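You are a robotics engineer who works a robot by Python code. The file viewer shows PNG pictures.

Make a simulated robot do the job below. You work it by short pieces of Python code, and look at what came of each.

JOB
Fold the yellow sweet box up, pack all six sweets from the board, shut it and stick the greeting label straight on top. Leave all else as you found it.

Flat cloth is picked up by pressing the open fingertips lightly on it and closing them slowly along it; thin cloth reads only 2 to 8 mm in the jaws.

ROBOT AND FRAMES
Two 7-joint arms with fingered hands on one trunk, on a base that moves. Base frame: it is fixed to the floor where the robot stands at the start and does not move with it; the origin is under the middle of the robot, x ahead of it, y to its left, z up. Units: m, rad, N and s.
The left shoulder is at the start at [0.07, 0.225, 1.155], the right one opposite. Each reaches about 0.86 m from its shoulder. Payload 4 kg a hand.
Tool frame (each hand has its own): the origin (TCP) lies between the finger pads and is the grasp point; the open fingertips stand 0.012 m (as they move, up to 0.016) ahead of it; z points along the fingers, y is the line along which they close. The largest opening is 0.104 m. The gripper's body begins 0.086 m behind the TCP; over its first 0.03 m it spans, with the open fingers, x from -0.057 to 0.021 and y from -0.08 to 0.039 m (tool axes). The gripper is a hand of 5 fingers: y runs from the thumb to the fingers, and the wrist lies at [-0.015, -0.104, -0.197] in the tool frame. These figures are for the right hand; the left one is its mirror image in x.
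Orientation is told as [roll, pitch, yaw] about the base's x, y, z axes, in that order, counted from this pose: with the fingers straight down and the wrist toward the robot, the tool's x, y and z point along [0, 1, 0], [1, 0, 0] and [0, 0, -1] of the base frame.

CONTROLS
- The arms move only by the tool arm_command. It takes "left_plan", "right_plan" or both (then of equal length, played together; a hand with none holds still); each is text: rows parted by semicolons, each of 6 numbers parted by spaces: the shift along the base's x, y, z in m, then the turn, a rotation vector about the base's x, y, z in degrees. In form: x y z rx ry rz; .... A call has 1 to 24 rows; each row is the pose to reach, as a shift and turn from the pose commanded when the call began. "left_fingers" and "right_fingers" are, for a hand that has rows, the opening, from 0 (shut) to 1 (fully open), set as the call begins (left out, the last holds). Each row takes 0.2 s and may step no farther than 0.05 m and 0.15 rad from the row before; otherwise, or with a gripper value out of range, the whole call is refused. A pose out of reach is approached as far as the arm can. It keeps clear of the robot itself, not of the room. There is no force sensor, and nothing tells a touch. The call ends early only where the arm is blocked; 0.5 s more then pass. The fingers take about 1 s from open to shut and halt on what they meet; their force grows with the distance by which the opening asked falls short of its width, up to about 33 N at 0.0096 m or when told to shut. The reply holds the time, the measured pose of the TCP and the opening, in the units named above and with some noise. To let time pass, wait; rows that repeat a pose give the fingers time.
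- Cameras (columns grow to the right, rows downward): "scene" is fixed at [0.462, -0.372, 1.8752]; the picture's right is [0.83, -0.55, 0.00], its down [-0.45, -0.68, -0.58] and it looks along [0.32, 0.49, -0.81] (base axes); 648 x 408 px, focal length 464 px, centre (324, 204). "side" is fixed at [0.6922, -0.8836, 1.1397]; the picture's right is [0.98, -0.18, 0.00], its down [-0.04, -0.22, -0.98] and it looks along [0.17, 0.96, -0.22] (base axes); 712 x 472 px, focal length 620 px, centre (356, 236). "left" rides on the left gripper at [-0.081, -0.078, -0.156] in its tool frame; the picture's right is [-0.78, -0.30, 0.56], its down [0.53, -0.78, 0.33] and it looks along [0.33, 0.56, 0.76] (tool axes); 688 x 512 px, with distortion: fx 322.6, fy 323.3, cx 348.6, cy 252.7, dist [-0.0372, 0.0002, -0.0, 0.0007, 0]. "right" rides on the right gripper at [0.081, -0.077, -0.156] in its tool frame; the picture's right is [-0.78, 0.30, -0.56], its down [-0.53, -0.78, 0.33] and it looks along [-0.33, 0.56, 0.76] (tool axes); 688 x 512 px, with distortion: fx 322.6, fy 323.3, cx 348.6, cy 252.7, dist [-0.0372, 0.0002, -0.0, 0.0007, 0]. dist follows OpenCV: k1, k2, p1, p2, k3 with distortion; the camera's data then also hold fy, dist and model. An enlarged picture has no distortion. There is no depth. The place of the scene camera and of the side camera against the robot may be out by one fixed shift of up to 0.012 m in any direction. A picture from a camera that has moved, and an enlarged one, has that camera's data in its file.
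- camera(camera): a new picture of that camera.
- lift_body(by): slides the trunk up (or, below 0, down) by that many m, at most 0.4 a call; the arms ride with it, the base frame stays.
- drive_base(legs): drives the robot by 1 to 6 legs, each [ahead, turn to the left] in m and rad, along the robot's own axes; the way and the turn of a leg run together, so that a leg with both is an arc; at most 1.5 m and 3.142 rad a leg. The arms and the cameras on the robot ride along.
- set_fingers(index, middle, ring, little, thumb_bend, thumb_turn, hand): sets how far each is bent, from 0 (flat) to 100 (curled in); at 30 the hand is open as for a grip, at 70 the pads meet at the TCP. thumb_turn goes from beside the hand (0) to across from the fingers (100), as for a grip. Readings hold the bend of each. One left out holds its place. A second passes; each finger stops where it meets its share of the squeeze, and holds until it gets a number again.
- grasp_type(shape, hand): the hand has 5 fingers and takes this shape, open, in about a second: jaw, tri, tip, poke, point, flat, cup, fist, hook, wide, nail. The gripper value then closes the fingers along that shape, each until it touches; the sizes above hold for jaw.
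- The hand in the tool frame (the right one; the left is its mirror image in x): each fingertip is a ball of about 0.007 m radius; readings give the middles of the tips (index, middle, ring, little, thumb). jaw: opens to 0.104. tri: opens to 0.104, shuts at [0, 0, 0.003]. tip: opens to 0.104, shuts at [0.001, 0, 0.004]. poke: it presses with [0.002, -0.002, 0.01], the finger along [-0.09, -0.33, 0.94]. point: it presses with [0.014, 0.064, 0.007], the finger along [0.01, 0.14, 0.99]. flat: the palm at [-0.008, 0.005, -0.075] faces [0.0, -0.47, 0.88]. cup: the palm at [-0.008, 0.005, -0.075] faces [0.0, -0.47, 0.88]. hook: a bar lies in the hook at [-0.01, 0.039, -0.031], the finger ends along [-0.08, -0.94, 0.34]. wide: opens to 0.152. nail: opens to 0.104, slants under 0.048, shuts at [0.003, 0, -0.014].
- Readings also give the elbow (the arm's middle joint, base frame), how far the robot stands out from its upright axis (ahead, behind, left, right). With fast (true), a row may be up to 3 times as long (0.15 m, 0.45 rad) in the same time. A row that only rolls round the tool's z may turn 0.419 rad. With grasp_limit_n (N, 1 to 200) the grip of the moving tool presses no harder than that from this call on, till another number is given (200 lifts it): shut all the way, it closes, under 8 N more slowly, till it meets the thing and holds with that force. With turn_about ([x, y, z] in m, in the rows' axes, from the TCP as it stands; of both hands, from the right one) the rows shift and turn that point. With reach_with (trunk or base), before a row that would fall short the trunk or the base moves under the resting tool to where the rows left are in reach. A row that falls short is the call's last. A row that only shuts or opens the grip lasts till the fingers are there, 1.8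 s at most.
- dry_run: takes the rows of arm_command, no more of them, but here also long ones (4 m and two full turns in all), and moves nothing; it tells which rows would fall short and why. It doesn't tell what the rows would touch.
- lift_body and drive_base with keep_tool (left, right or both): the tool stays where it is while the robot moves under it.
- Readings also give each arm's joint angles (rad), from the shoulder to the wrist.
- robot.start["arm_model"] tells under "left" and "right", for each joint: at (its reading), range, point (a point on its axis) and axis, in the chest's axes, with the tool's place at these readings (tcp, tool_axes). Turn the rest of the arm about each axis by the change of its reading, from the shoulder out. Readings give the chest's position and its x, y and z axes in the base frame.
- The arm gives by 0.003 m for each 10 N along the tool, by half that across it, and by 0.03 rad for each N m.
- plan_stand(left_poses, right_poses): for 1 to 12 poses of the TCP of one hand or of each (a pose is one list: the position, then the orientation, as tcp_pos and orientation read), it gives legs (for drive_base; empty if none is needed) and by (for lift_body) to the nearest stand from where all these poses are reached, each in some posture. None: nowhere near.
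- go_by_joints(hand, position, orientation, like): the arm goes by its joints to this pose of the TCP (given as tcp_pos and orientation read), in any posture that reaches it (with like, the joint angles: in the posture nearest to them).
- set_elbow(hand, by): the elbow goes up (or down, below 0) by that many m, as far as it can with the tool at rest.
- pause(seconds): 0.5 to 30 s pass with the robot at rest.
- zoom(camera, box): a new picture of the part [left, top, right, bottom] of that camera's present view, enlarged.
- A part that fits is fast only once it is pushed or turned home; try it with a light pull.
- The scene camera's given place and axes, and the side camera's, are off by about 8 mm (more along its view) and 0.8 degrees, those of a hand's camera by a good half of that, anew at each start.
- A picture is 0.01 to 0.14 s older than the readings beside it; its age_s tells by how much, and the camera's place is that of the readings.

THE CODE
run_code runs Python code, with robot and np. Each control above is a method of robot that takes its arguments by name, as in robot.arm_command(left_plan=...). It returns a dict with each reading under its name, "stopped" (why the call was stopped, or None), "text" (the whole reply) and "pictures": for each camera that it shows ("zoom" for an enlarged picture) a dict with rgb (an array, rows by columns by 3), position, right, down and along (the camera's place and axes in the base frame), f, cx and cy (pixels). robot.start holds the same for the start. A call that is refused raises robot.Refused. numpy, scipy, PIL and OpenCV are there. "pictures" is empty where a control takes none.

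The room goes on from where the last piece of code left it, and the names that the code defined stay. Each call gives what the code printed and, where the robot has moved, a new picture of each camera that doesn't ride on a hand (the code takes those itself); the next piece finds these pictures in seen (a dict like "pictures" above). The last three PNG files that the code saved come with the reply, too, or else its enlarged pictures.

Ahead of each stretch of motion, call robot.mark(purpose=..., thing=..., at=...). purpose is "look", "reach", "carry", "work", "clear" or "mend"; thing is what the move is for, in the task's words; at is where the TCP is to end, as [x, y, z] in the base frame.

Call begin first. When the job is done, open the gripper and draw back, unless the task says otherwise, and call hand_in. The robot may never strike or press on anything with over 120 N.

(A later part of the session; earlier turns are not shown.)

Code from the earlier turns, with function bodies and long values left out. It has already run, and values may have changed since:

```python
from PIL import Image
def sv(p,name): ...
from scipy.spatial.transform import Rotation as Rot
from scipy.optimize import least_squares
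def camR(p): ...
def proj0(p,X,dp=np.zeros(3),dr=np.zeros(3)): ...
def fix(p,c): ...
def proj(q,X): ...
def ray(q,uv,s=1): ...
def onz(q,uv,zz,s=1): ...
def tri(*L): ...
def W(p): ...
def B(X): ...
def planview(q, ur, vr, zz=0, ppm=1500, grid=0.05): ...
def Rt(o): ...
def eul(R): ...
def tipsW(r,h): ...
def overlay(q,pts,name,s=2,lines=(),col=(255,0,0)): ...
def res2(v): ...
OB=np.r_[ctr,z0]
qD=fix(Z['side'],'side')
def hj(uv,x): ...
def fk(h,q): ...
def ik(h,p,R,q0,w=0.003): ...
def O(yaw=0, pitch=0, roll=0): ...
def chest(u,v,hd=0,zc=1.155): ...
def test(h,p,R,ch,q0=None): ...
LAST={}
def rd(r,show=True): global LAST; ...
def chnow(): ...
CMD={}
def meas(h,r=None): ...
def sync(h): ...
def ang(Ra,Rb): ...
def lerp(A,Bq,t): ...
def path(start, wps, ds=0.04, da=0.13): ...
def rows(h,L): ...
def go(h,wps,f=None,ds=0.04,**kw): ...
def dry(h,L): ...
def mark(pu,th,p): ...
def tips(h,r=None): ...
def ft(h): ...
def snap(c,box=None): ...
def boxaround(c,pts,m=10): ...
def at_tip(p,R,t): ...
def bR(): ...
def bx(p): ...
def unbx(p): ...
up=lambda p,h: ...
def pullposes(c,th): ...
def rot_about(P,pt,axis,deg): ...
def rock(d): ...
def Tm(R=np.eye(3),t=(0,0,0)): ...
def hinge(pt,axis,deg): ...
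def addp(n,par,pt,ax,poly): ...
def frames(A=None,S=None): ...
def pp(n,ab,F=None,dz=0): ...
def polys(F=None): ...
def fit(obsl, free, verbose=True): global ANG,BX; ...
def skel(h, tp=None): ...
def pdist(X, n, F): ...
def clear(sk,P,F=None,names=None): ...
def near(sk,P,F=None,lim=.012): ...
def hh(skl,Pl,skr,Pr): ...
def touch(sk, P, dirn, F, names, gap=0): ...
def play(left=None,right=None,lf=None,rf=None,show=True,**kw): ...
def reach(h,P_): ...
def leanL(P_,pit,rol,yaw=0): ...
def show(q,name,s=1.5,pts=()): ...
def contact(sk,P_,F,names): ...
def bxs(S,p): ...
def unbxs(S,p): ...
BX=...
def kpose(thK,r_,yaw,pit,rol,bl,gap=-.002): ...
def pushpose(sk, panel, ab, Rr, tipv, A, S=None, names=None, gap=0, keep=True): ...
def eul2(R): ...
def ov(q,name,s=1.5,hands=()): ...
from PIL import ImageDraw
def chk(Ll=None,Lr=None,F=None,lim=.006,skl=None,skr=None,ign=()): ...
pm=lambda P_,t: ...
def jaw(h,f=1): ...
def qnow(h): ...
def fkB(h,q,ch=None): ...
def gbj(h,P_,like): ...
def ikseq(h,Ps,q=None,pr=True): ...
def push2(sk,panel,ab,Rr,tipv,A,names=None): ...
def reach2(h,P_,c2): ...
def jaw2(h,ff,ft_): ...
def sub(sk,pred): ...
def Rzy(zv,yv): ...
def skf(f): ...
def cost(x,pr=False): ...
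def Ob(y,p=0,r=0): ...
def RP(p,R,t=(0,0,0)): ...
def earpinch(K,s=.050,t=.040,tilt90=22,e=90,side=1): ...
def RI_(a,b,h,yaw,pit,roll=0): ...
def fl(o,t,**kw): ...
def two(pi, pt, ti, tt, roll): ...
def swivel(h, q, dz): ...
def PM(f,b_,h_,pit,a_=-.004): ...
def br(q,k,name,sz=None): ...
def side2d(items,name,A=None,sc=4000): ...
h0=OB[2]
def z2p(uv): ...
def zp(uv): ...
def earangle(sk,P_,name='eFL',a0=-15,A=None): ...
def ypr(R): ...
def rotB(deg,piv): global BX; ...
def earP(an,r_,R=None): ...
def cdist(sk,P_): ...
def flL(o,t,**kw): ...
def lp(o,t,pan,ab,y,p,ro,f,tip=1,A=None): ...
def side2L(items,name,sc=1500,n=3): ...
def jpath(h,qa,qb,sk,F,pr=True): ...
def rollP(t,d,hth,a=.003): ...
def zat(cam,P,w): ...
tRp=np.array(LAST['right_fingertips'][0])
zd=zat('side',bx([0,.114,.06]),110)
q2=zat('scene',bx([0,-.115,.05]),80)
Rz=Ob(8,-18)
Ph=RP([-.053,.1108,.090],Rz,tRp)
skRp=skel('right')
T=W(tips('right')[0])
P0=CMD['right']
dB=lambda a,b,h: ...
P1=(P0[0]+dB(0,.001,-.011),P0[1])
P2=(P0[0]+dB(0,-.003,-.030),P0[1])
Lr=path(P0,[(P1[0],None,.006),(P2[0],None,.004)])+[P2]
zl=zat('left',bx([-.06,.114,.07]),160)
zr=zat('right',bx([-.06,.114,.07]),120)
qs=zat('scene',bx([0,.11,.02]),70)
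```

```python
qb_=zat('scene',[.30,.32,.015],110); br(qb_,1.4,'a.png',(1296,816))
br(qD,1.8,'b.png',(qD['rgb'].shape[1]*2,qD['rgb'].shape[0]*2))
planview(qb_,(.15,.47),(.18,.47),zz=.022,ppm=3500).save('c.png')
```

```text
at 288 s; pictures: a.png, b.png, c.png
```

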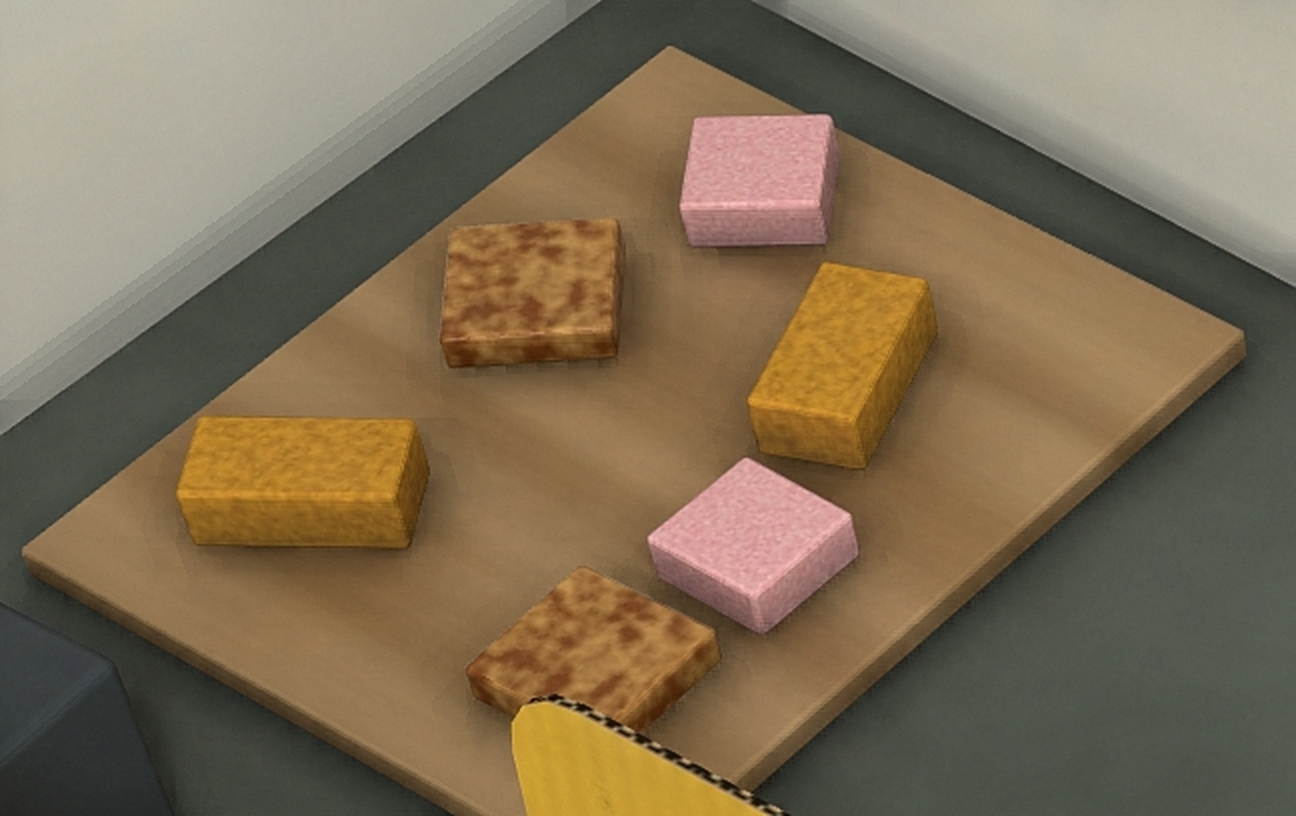

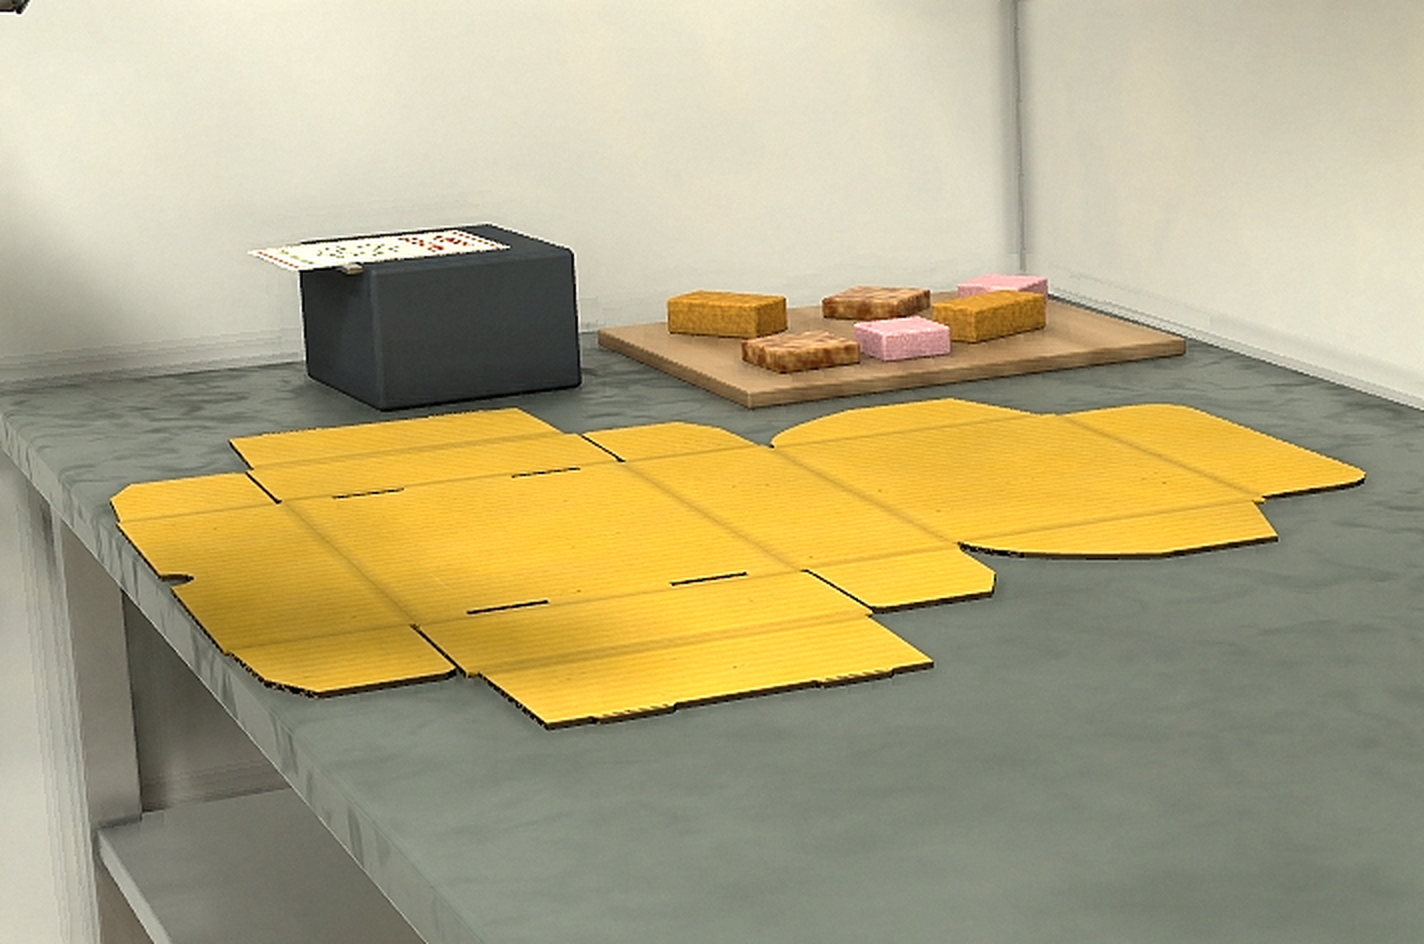

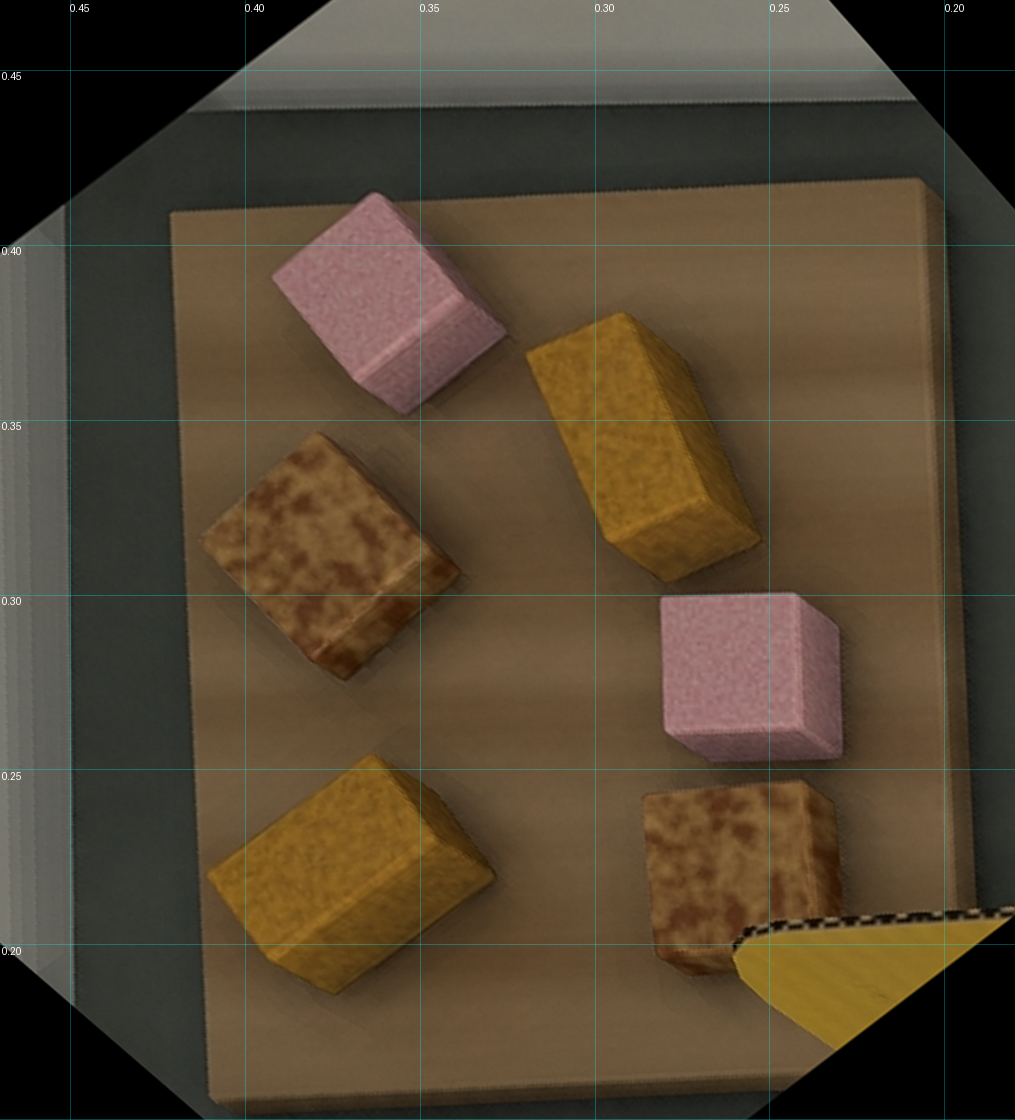

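```python
print(B(tri((qb_,(1241,331),2),(qD,(1185,339),2))[0]).round(4),B(tri((qb_,(24,550),2),(qD,(598,331),2))[0]).round(4))
# corner index: (sx,sy,top) with sx along the block's own forward axis, sy to its left
OBS={'P2':[((1,1,1),(695,118)),((1,-1,1),(832,114)),((-1,-1,1),(820,203)),((-1,1,1),(681,205)),((-1,1,0),(690,246)),((-1,-1,0),(826,243))],
'B2':[((1,1,1),(449,226)),((1,-1,1),(617,218)),((-1,-1,1),(612,328)),((-1,1,1),(440,337)),((-1,1,0),(449,366)),((-1,-1,0),(617,356))],
'Y2':[((1,1,1),(822,263)),((1,-1,1),(928,279)),((-1,-1,1),(853,417)),((-1,1,1),(748,400)),((-1,1,0),(759,451)),((-1,-1,0),(864,468)),((1,-1,0),(937,328))],
'Y1':[((1,1,1),(197,416)),((1,-1,1),(415,420)),((-1,-1,1),(396,497)),((-1,1,1),(177,492)),((-1,1,0),(195,545)),((-1,-1,0),(410,547))],
'P1':[((1,1,1),(747,458)),((1,-1,1),(851,515)),((-1,-1,1),(753,596)),((-1,1,1),(648,538)),((-1,-1,0),(761,633)),((1,-1,0),(858,552)),((-1,1,0),(657,575))],
'B1':[((1,1,1),(582,566)),((1,-1,1),(714,629)),((-1,1,1),(467,671)),((1,-1,0),(720,656)),((-1,1,0),(472,697))]}
SO={'P1':[((-1,-1,1),(884,331)),((-1,1,1),(854,323)),((1,-1,1),(949,325)),((-1,-1,0),(886,360))],'B1':[((-1,-1,1),(780,348)),((-1,1,1),(742,341)),((1,-1,1),(859,341)),((-1,-1,0),(781,373))],
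'Y1':[((-1,1,1),(668,298)),((-1,-1,1),(757,301)),((1,-1,1),(787,296)),((-1,-1,0),(758,338))],'Y2':[((-1,-1,1),(967,309)),((1,-1,1),(1045,295)),((-1,-1,0),(968,343))]}
HB=.0055
def corner(x,c): 
    Rz=Rot.from_euler('z',x[2],degrees=True).as_matrix(); return np.r_[x[0],x[1],HB]+Rz@np.array([c[0]*x[3]/2,c[1]*x[4]/2,c[2]*x[5]])
SWT={}
for k,ob in OBS.items():
    al=[(qb_,c,uv) for c,uv in ob]+[(qD,c,uv) for c,uv in SO.get(k,[])]
    def f(x): return np.concatenate([(proj(q,W(corner(x,c)))[0]-(np.array(uv)+.5)/2)/q['f']*1500*(1 if q is qb_ else .5) for q,c,uv in al])
    s=least_squares(f,[.3,.3,20,.04,.04,.02]); SWT[k]=s.x; print(k,s.x.round(4),np.abs(s.fun).max().round(1))
```

```text
[0.4318 0.2222 0.0053] [0.1648 0.4269 0.0052]
P2 [ 0.3903  0.3677 38.948   0.0381  0.039   0.0144] 0.5
B2 [ 0.3191  0.3871 42.9429  0.0462  0.047   0.0103] 0.5
Y2 [ 0.3472  0.2927 23.3312  0.0584  0.0303  0.0186] 2.0
Y1 [ 0.2238  0.3755 36.1142  0.0293  0.0591  0.0198] 1.3
P1 [0.2823 0.2634 1.5543 0.0383 0.038  0.0146] 1.4
B1 [0.2254 0.267  5.0901 0.0468 0.0453 0.0111] 1.7
at 288 s; pictures: none, as the robot has not moved
```

```python
print({k:v for k,v in LAST.items() if k.startswith(('robot','stands','chest','trunk'))})
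rx=LAST['robot x, y, heading'] if 'robot x, y, heading' in LAST else None
qr=snap('right'); ql=snap('left')
th_=np.linspace(0,2*np.pi,80); c0=np.array([LAST['chest position'][0],LAST['chest position'][1]]) if 'chest position' in LAST else None
print(rx,c0,B([rx[0],rx[1],0]))
for q,nm in ((qr,'a.png'),(ql,'b.png')):
    im=Image.fromarray(np.clip(q['rgb']*1.6,0,255).astype('uint8')).resize((1376,1024),Image.LANCZOS); d=ImageDraw.Draw(im)
    for z_,col in ((.05,'red'),(.15,'orange'),(.25,'yellow')):
        X=np.c_[rx[0]+.27*np.cos(th_),rx[1]+.27*np.sin(th_),np.full(80,z_)]; cc=(X-q['o'])@q['R']; ok=np.hypot(cc[:,0],cc[:,1])<1.5*cc[:,2]
        for p in proj(q,X[ok])*2: d.ellipse([p[0]-2,p[1]-2,p[0]+2,p[1]+2],fill=col)
    for z_,col in ((0,'cyan'),(.15,'lime'),(.3,'magenta'),(.5,'blue')):
        X=W(np.c_[np.full(40,-.13),np.linspace(-.6,.47,40),np.full(40,z_-OB[2])]); cc=(X-q['o'])@q['R']; ok=np.hypot(cc[:,0],cc[:,1])<1.5*cc[:,2]
        for p in proj(q,X[ok])*2: d.ellipse([p[0]-2,p[1]-2,p[0]+2,p[1]+2],fill=col)
    im.save(nm)
```

```text
{'trunk travel left (down, up)': [-0.65, 0.29], 'robot x, y, heading': [0.0499, -0.0035, 0.33], 'stands out': [0.672, 0.27, 0.491, 0.308], 'chest position': [0.0441, -0.005, 1.1556], 'chest axes': [[0.9446, 0.3282, 0.0027], [-0.3282, 0.9446, 0.0014], [-0.0021, -0.0022, 1.0]]}
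[0.0499, -0.0035, 0.33] [ 0.0441 -0.005 ] [-0.6588 -0.2006 -0.8236]
at 288 s; pictures: a.png, b.png
```

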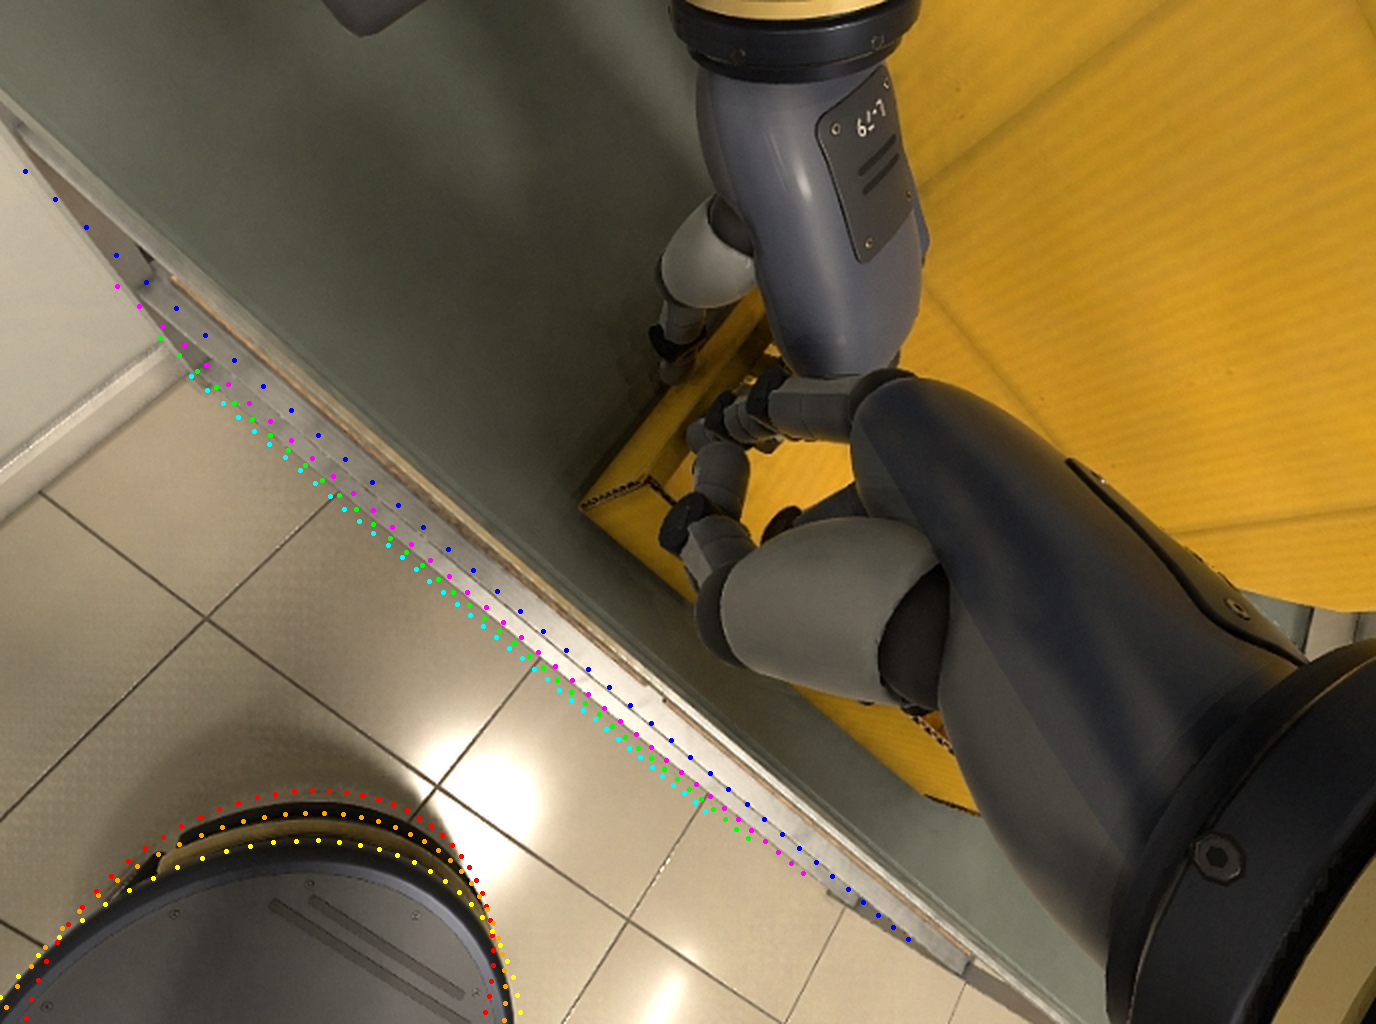

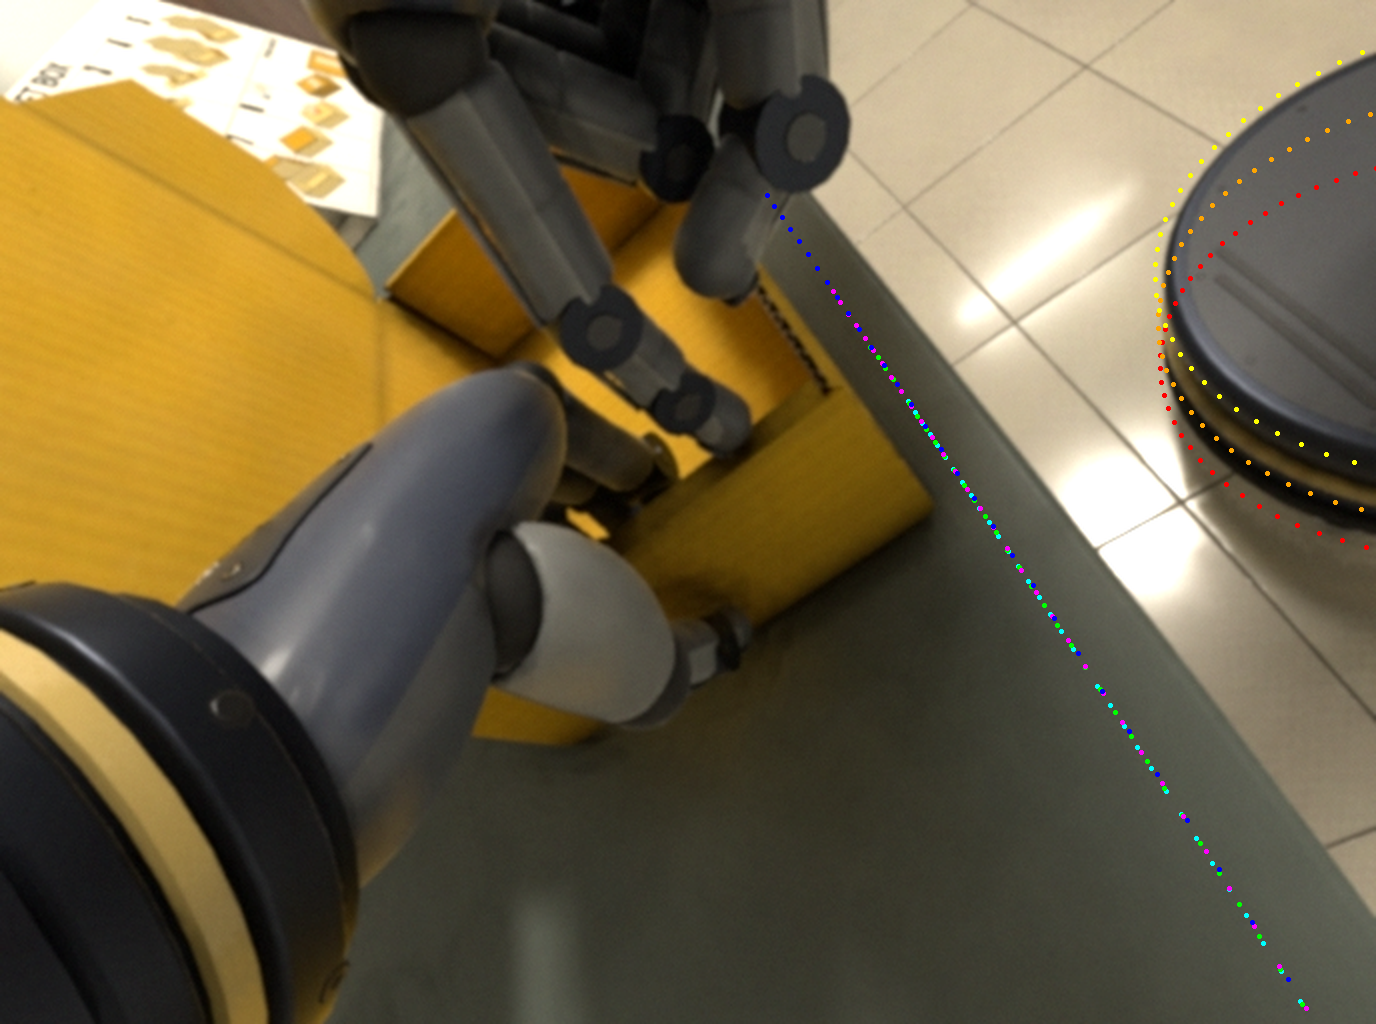

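```python
P0=CMD['right']; Q0=CMD['left']
Rw=O(22,8)
Ps=RP([-.098,.006,.036],Rw,tRp)
Lr=path(P0,[(P0[0]+[0,0,.02],None,.011),(P0[0]+[-.01,-.005,.045],None,.03),(RP([-.105,.03,.095],O(18,-4),tRp)[0],O(18,-4),.035),Ps],.035)
Pl=(np.array([-.075,.12,.15]),O(-75,8))
Ll=[Q0,Q0,Q0]+path(Q0,[(Q0[0]+[0,0,.03],None,.03),(Q0[0]+[0,.005,.085],None,.04),Pl],.04)
sk4=skel('left',jaw('left',.42))
chk(Ll,Lr,skl=sk4,skr=skRp,lim=.008); dry('left',Ll); dry('right',Lr)
Pe=(Ps[0]+[.207,0,0],Rw); ikseq('right',[Ps,Pe])
```

```text
0 L 0.585 {} R 0.583 {'eFL': (-0.0005, 'idx3'), 'oL': (0.0017, 'idx3'), 'bL': (-0.0048, 'idx3'), 'iL': (-0.0048, 'idx3')} (0.014, 'palm', 'idx2')
1 L 0.585 {} R 0.583 {'eFL': (0.0074, 'idx3'), 'oL': (0.0061, 'idx3'), 'bL': (0.0022, 'idx3'), 'iL': (0.0022, 'idx3')} (0.014, 'palm', 'idx2')
2 L 0.585 {} R 0.572 {} (0.023, 'palm', 'idx3')
3 L 0.58 {} R 0.528 {} (0.04, 'palm', 'idx2')
4 L 0.577 {} R 0.484 {} (0.067, 'idx2', 'idx3')
5 L 0.575 {} R 0.441 {} (0.096, 'idx3', 'idx3')
6 L 0.565 {} R 0.427 {} (0.118, 'idx3', 'idx3')
7 L 0.556 {} R 0.417 {} (0.15, 'idx3', 'idx2')
8 L 0.548 {} R 0.409 {} (0.186, 'idx3', 'idx1')
dry left 9 every row is in reach
dry right 9 every row is in reach
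   [ 1.37  0.21 -1.76  1.88  0.51 -1.29  1.51] 0.0001 [-0.28 -0.48  0.26] 0.409
   [ 1.37  0.03 -1.66  1.03  0.84 -0.81  0.92] 0.0002 [-0.27 -0.42  0.27] 0.577
at 288 s; pictures: scene, side
```

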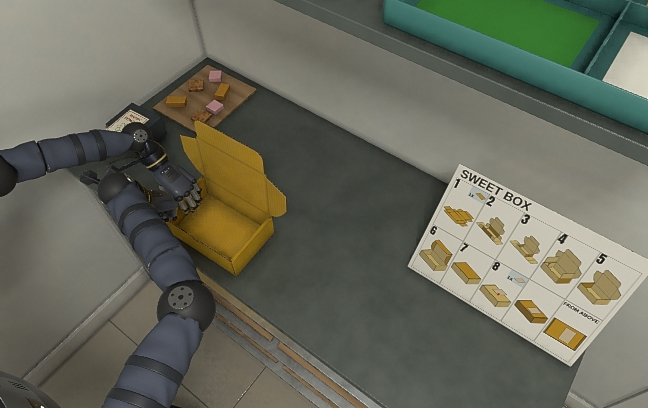

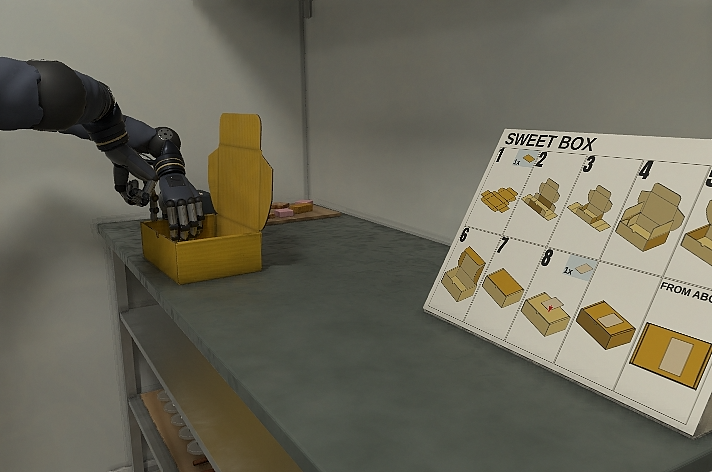

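```python
mark('clear','left side wall of the box',Pl[0])
r=play(left=Ll,right=Lr,lf=.42,grasp_limit_n=200)
qs=snap('scene',[150,150,330,290]); ql=snap('left'); qr=snap('right')
br(qs,1.4,'a.png',(1296,816)); show(ql,'b.png',2); br(zat('scene',bx([0,.11,.03]),70),1.7,'c.png',(1296,816))
```

```text
t 290.4 stopped: None chest [-0.662 -0.199  0.332]
  left [-0.0755  0.1204  0.1512] ypr [-74.9   8.1  -0.1] w 0.0424 q [ 1.75  1.02 -1.87  1.25 -0.68  1.16  1.84] el [-0.4   0.3   0.36]
  right [-0.1882 -0.1085  0.0293] ypr [22.3  8.  -0.1] w 0.0963 q [ 1.45  0.19 -1.85  1.91  0.54 -1.25  1.6 ] el [-0.27 -0.47  0.29]
  err left [-0.0005  0.0004  0.0012] [-0.1  0.   0.1]
  err right [-0.0033 -0.001   0.0004] [-0.1  0.   0.3]
at 290 s; pictures: scene, side, a.png, b.png, c.png
```

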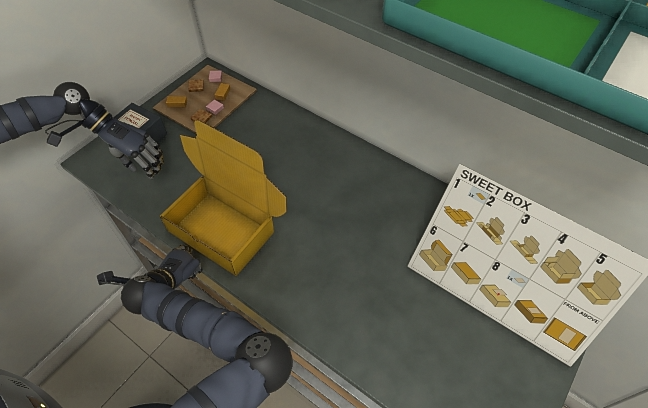

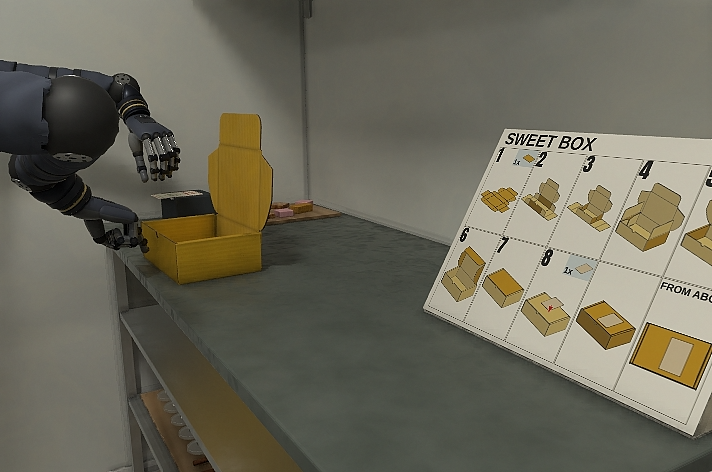

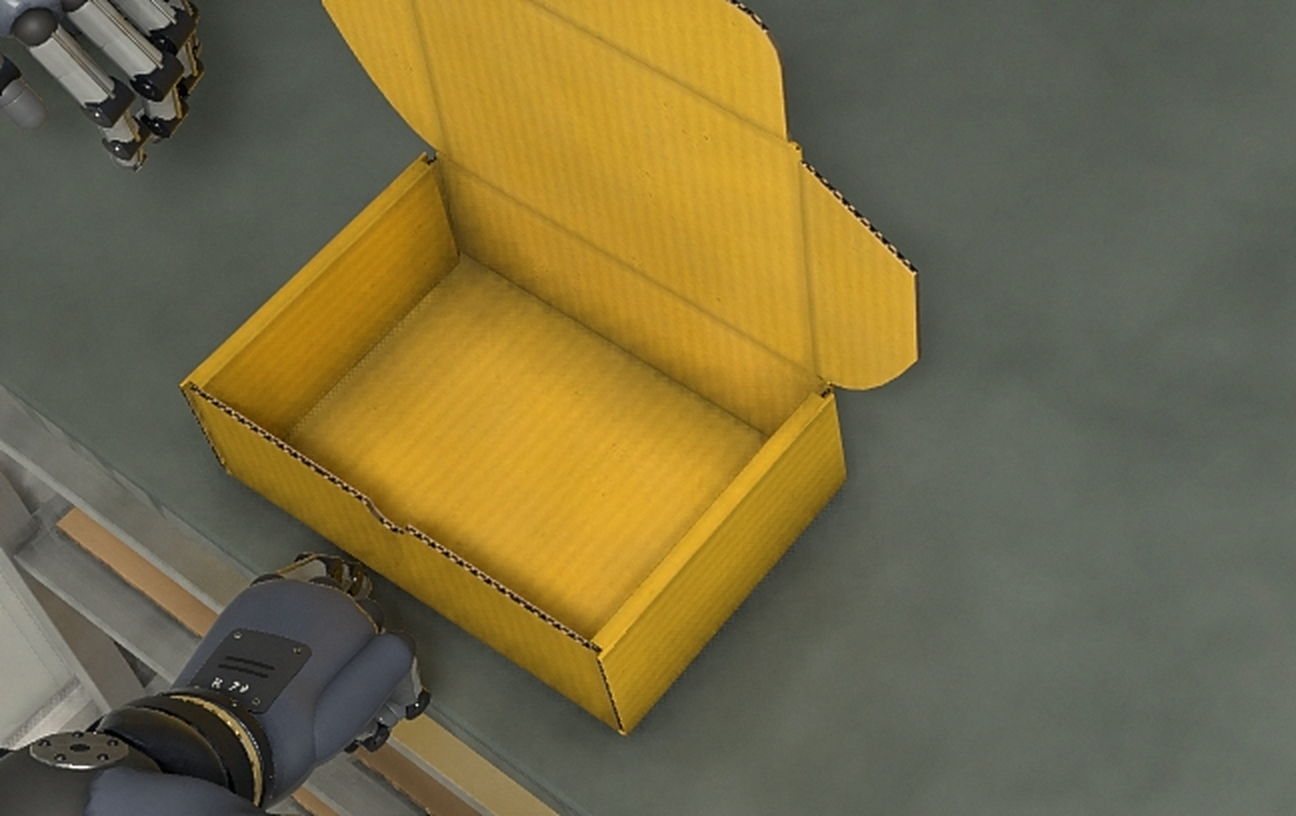

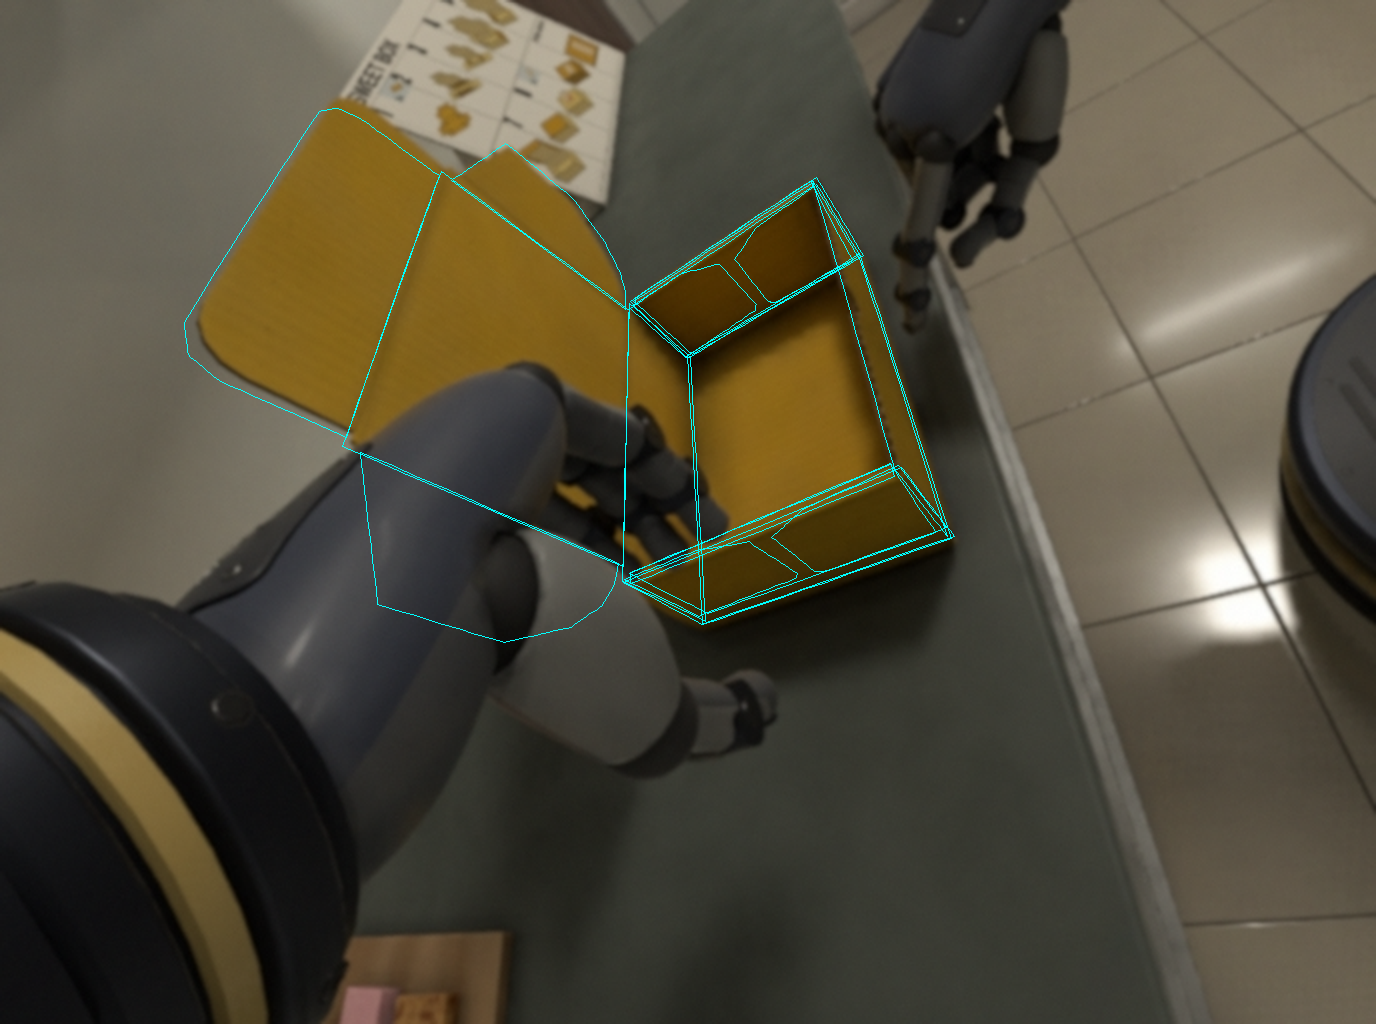

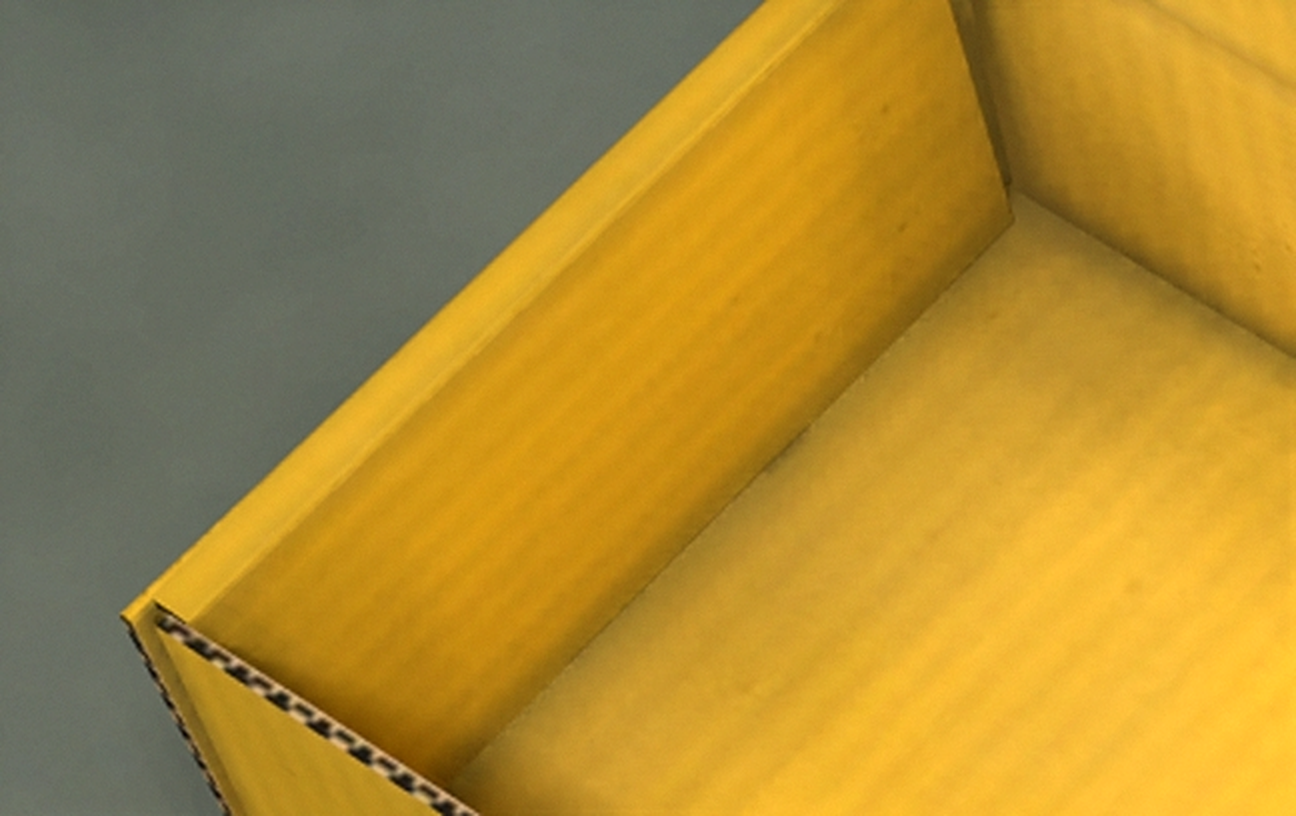

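```python
zc=zat('scene',bx([0,.11,.03]),70)
fit([(qs,2,'oR',(-.0775,-.118),(624,735),-.003),(qs,2,'oR',(.0775,-.118),(846,477),-.003),(qs,2,'oR',(-.0775,-.189),(601,657),-.003),(qs,2,'oL',(-.0775,.189),(181,386),-.003),(qs,2,'oL',(.0775,.189),(427,153),-.003),(qs,2,'oL',(-.0775,.118),(226,471),-.003)],['u','v','th'])
for uv in [(452,780),(700,535),(1012,220)]: print(unbx(B(onz(zc,uv,h0+.0003,2))).round(4))
for uv in [(190,622),(760,52)]: print('top',unbx(B(onz(zc,uv,h0+.0715,2))).round(4))
z1=zat('left',bx([0,-.11,.02]),150); br(z1,3,'a.png',(1376,1020)); show(zc,'b.png',2)
```

```text
{'u': np.float64(-35.6), 'v': np.float64(-70.3), 'th': np.float64(3.2)} res mm [1.7 1.6 0.8 1.2 1.7 1.1]
[-0.0508  0.1084  0.0003]
[0.0007 0.1084 0.0003]
[0.0694 0.1091 0.0003]
top [-0.0747  0.1092  0.0715]
top [0.0409 0.1121 0.0715]
at 290 s; pictures: a.png, b.png
```

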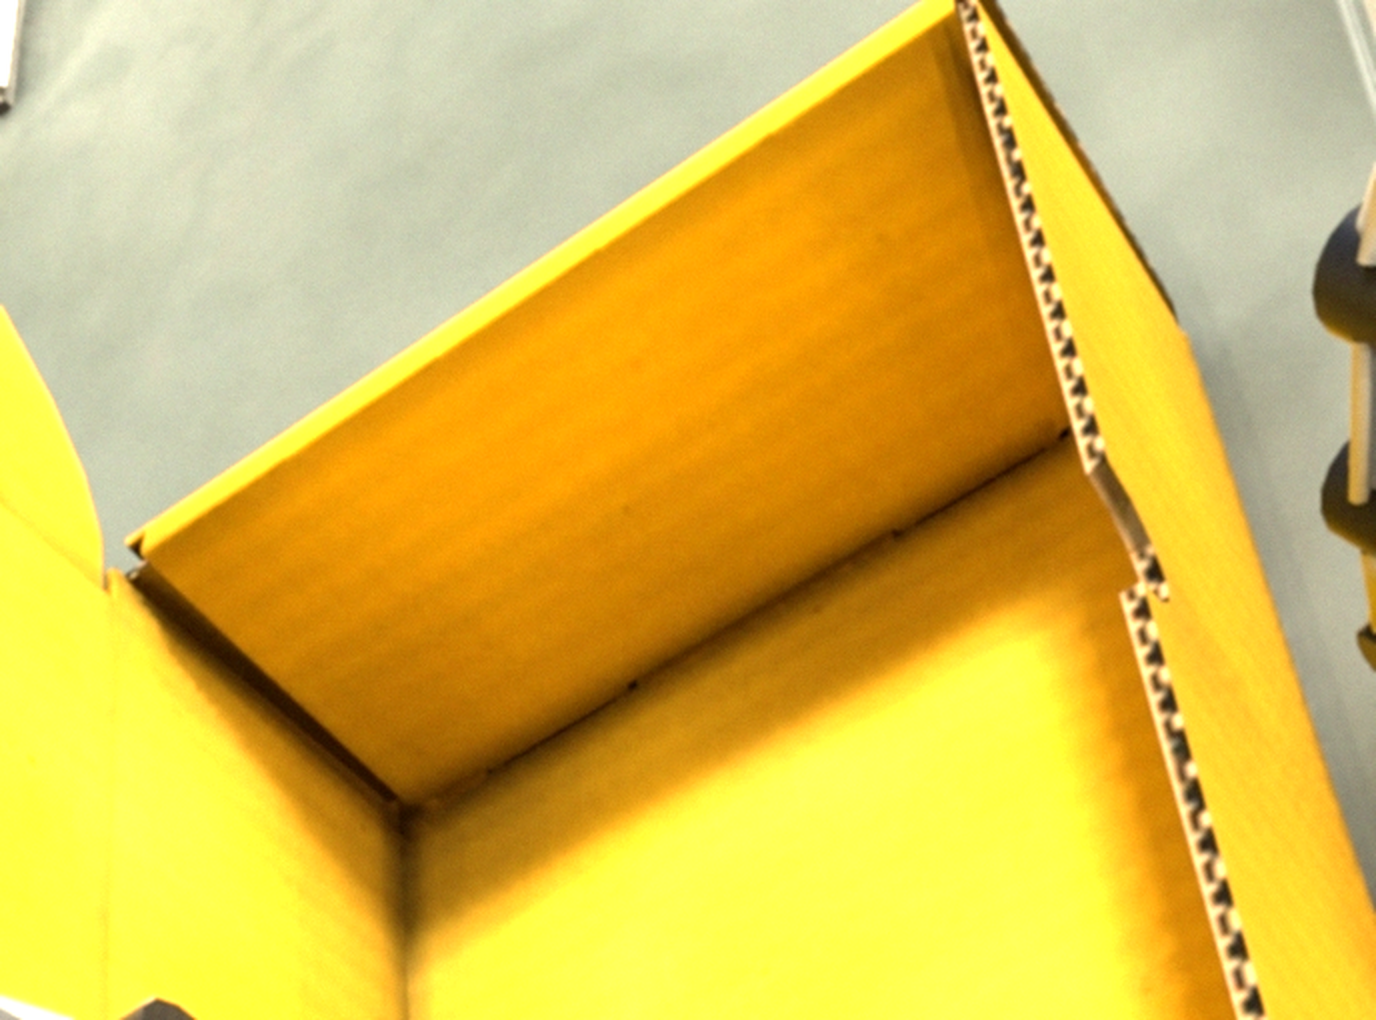

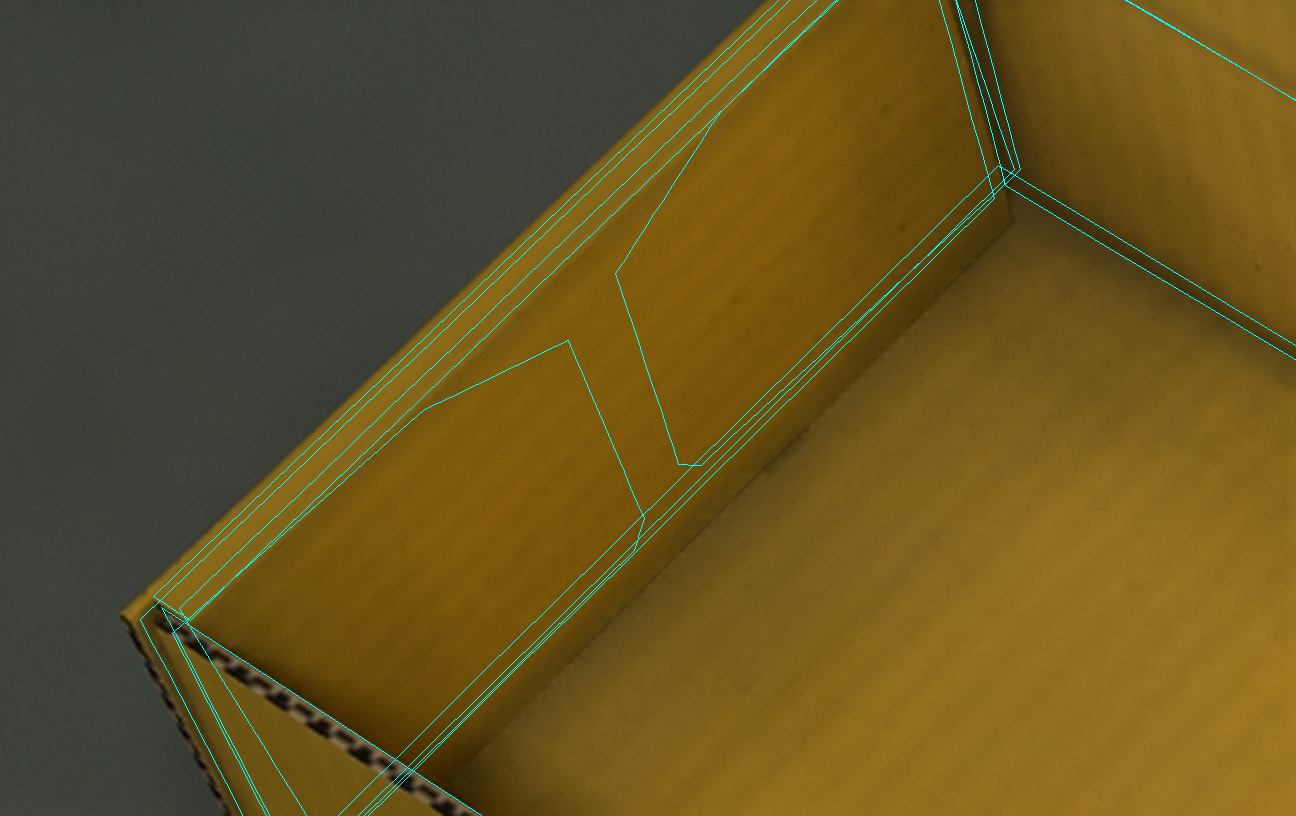

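```python
print(unbx(tips('right')[0]).round(4))
P0=CMD['right']; Pe=(P0[0]+[.212,0,0],P0[1])
Lr=path(P0,[(P0[0]+[.02,0,0],None,.012),(Pe[0],None,.022)])
mark('carry','box (next to the board)',Pe[0])
r=play(right=Lr,show=False)
PRk=(np.array([-.19,-.40,.14]),O(25,10))
mark('clear','box',PRk[0])
r=play(right=path(Pe,[(Pe[0]+[-.04,-.02,.02],None,.03),PRk],.048))
BX['c']=BX['c']+[.195,0,0]
qs=snap('scene',[170,90,370,240]); show(qs,'a.png',2)
```

```text
[-0.1     0.0025  0.0378]
t 295.7 stopped: None chest [-0.663 -0.199  0.33 ]
  left [-0.0771  0.1188  0.1506] ypr [-75.    7.9   0.2] w 0.0424 q [ 1.76  1.02 -1.87  1.25 -0.68  1.17  1.85] el [-0.4   0.3   0.36]
  right [-0.1942 -0.399   0.1414] ypr [25.  10.2  0.3] w 0.0963 q [ 1.78  1.25 -1.86  2.35  0.94 -0.85  0.92] el [-0.47 -0.73  0.35]
  err right [-0.0042  0.001   0.0014] [ 0.3 -0.1  0. ]
at 296 s; pictures: scene, side, a.png
```

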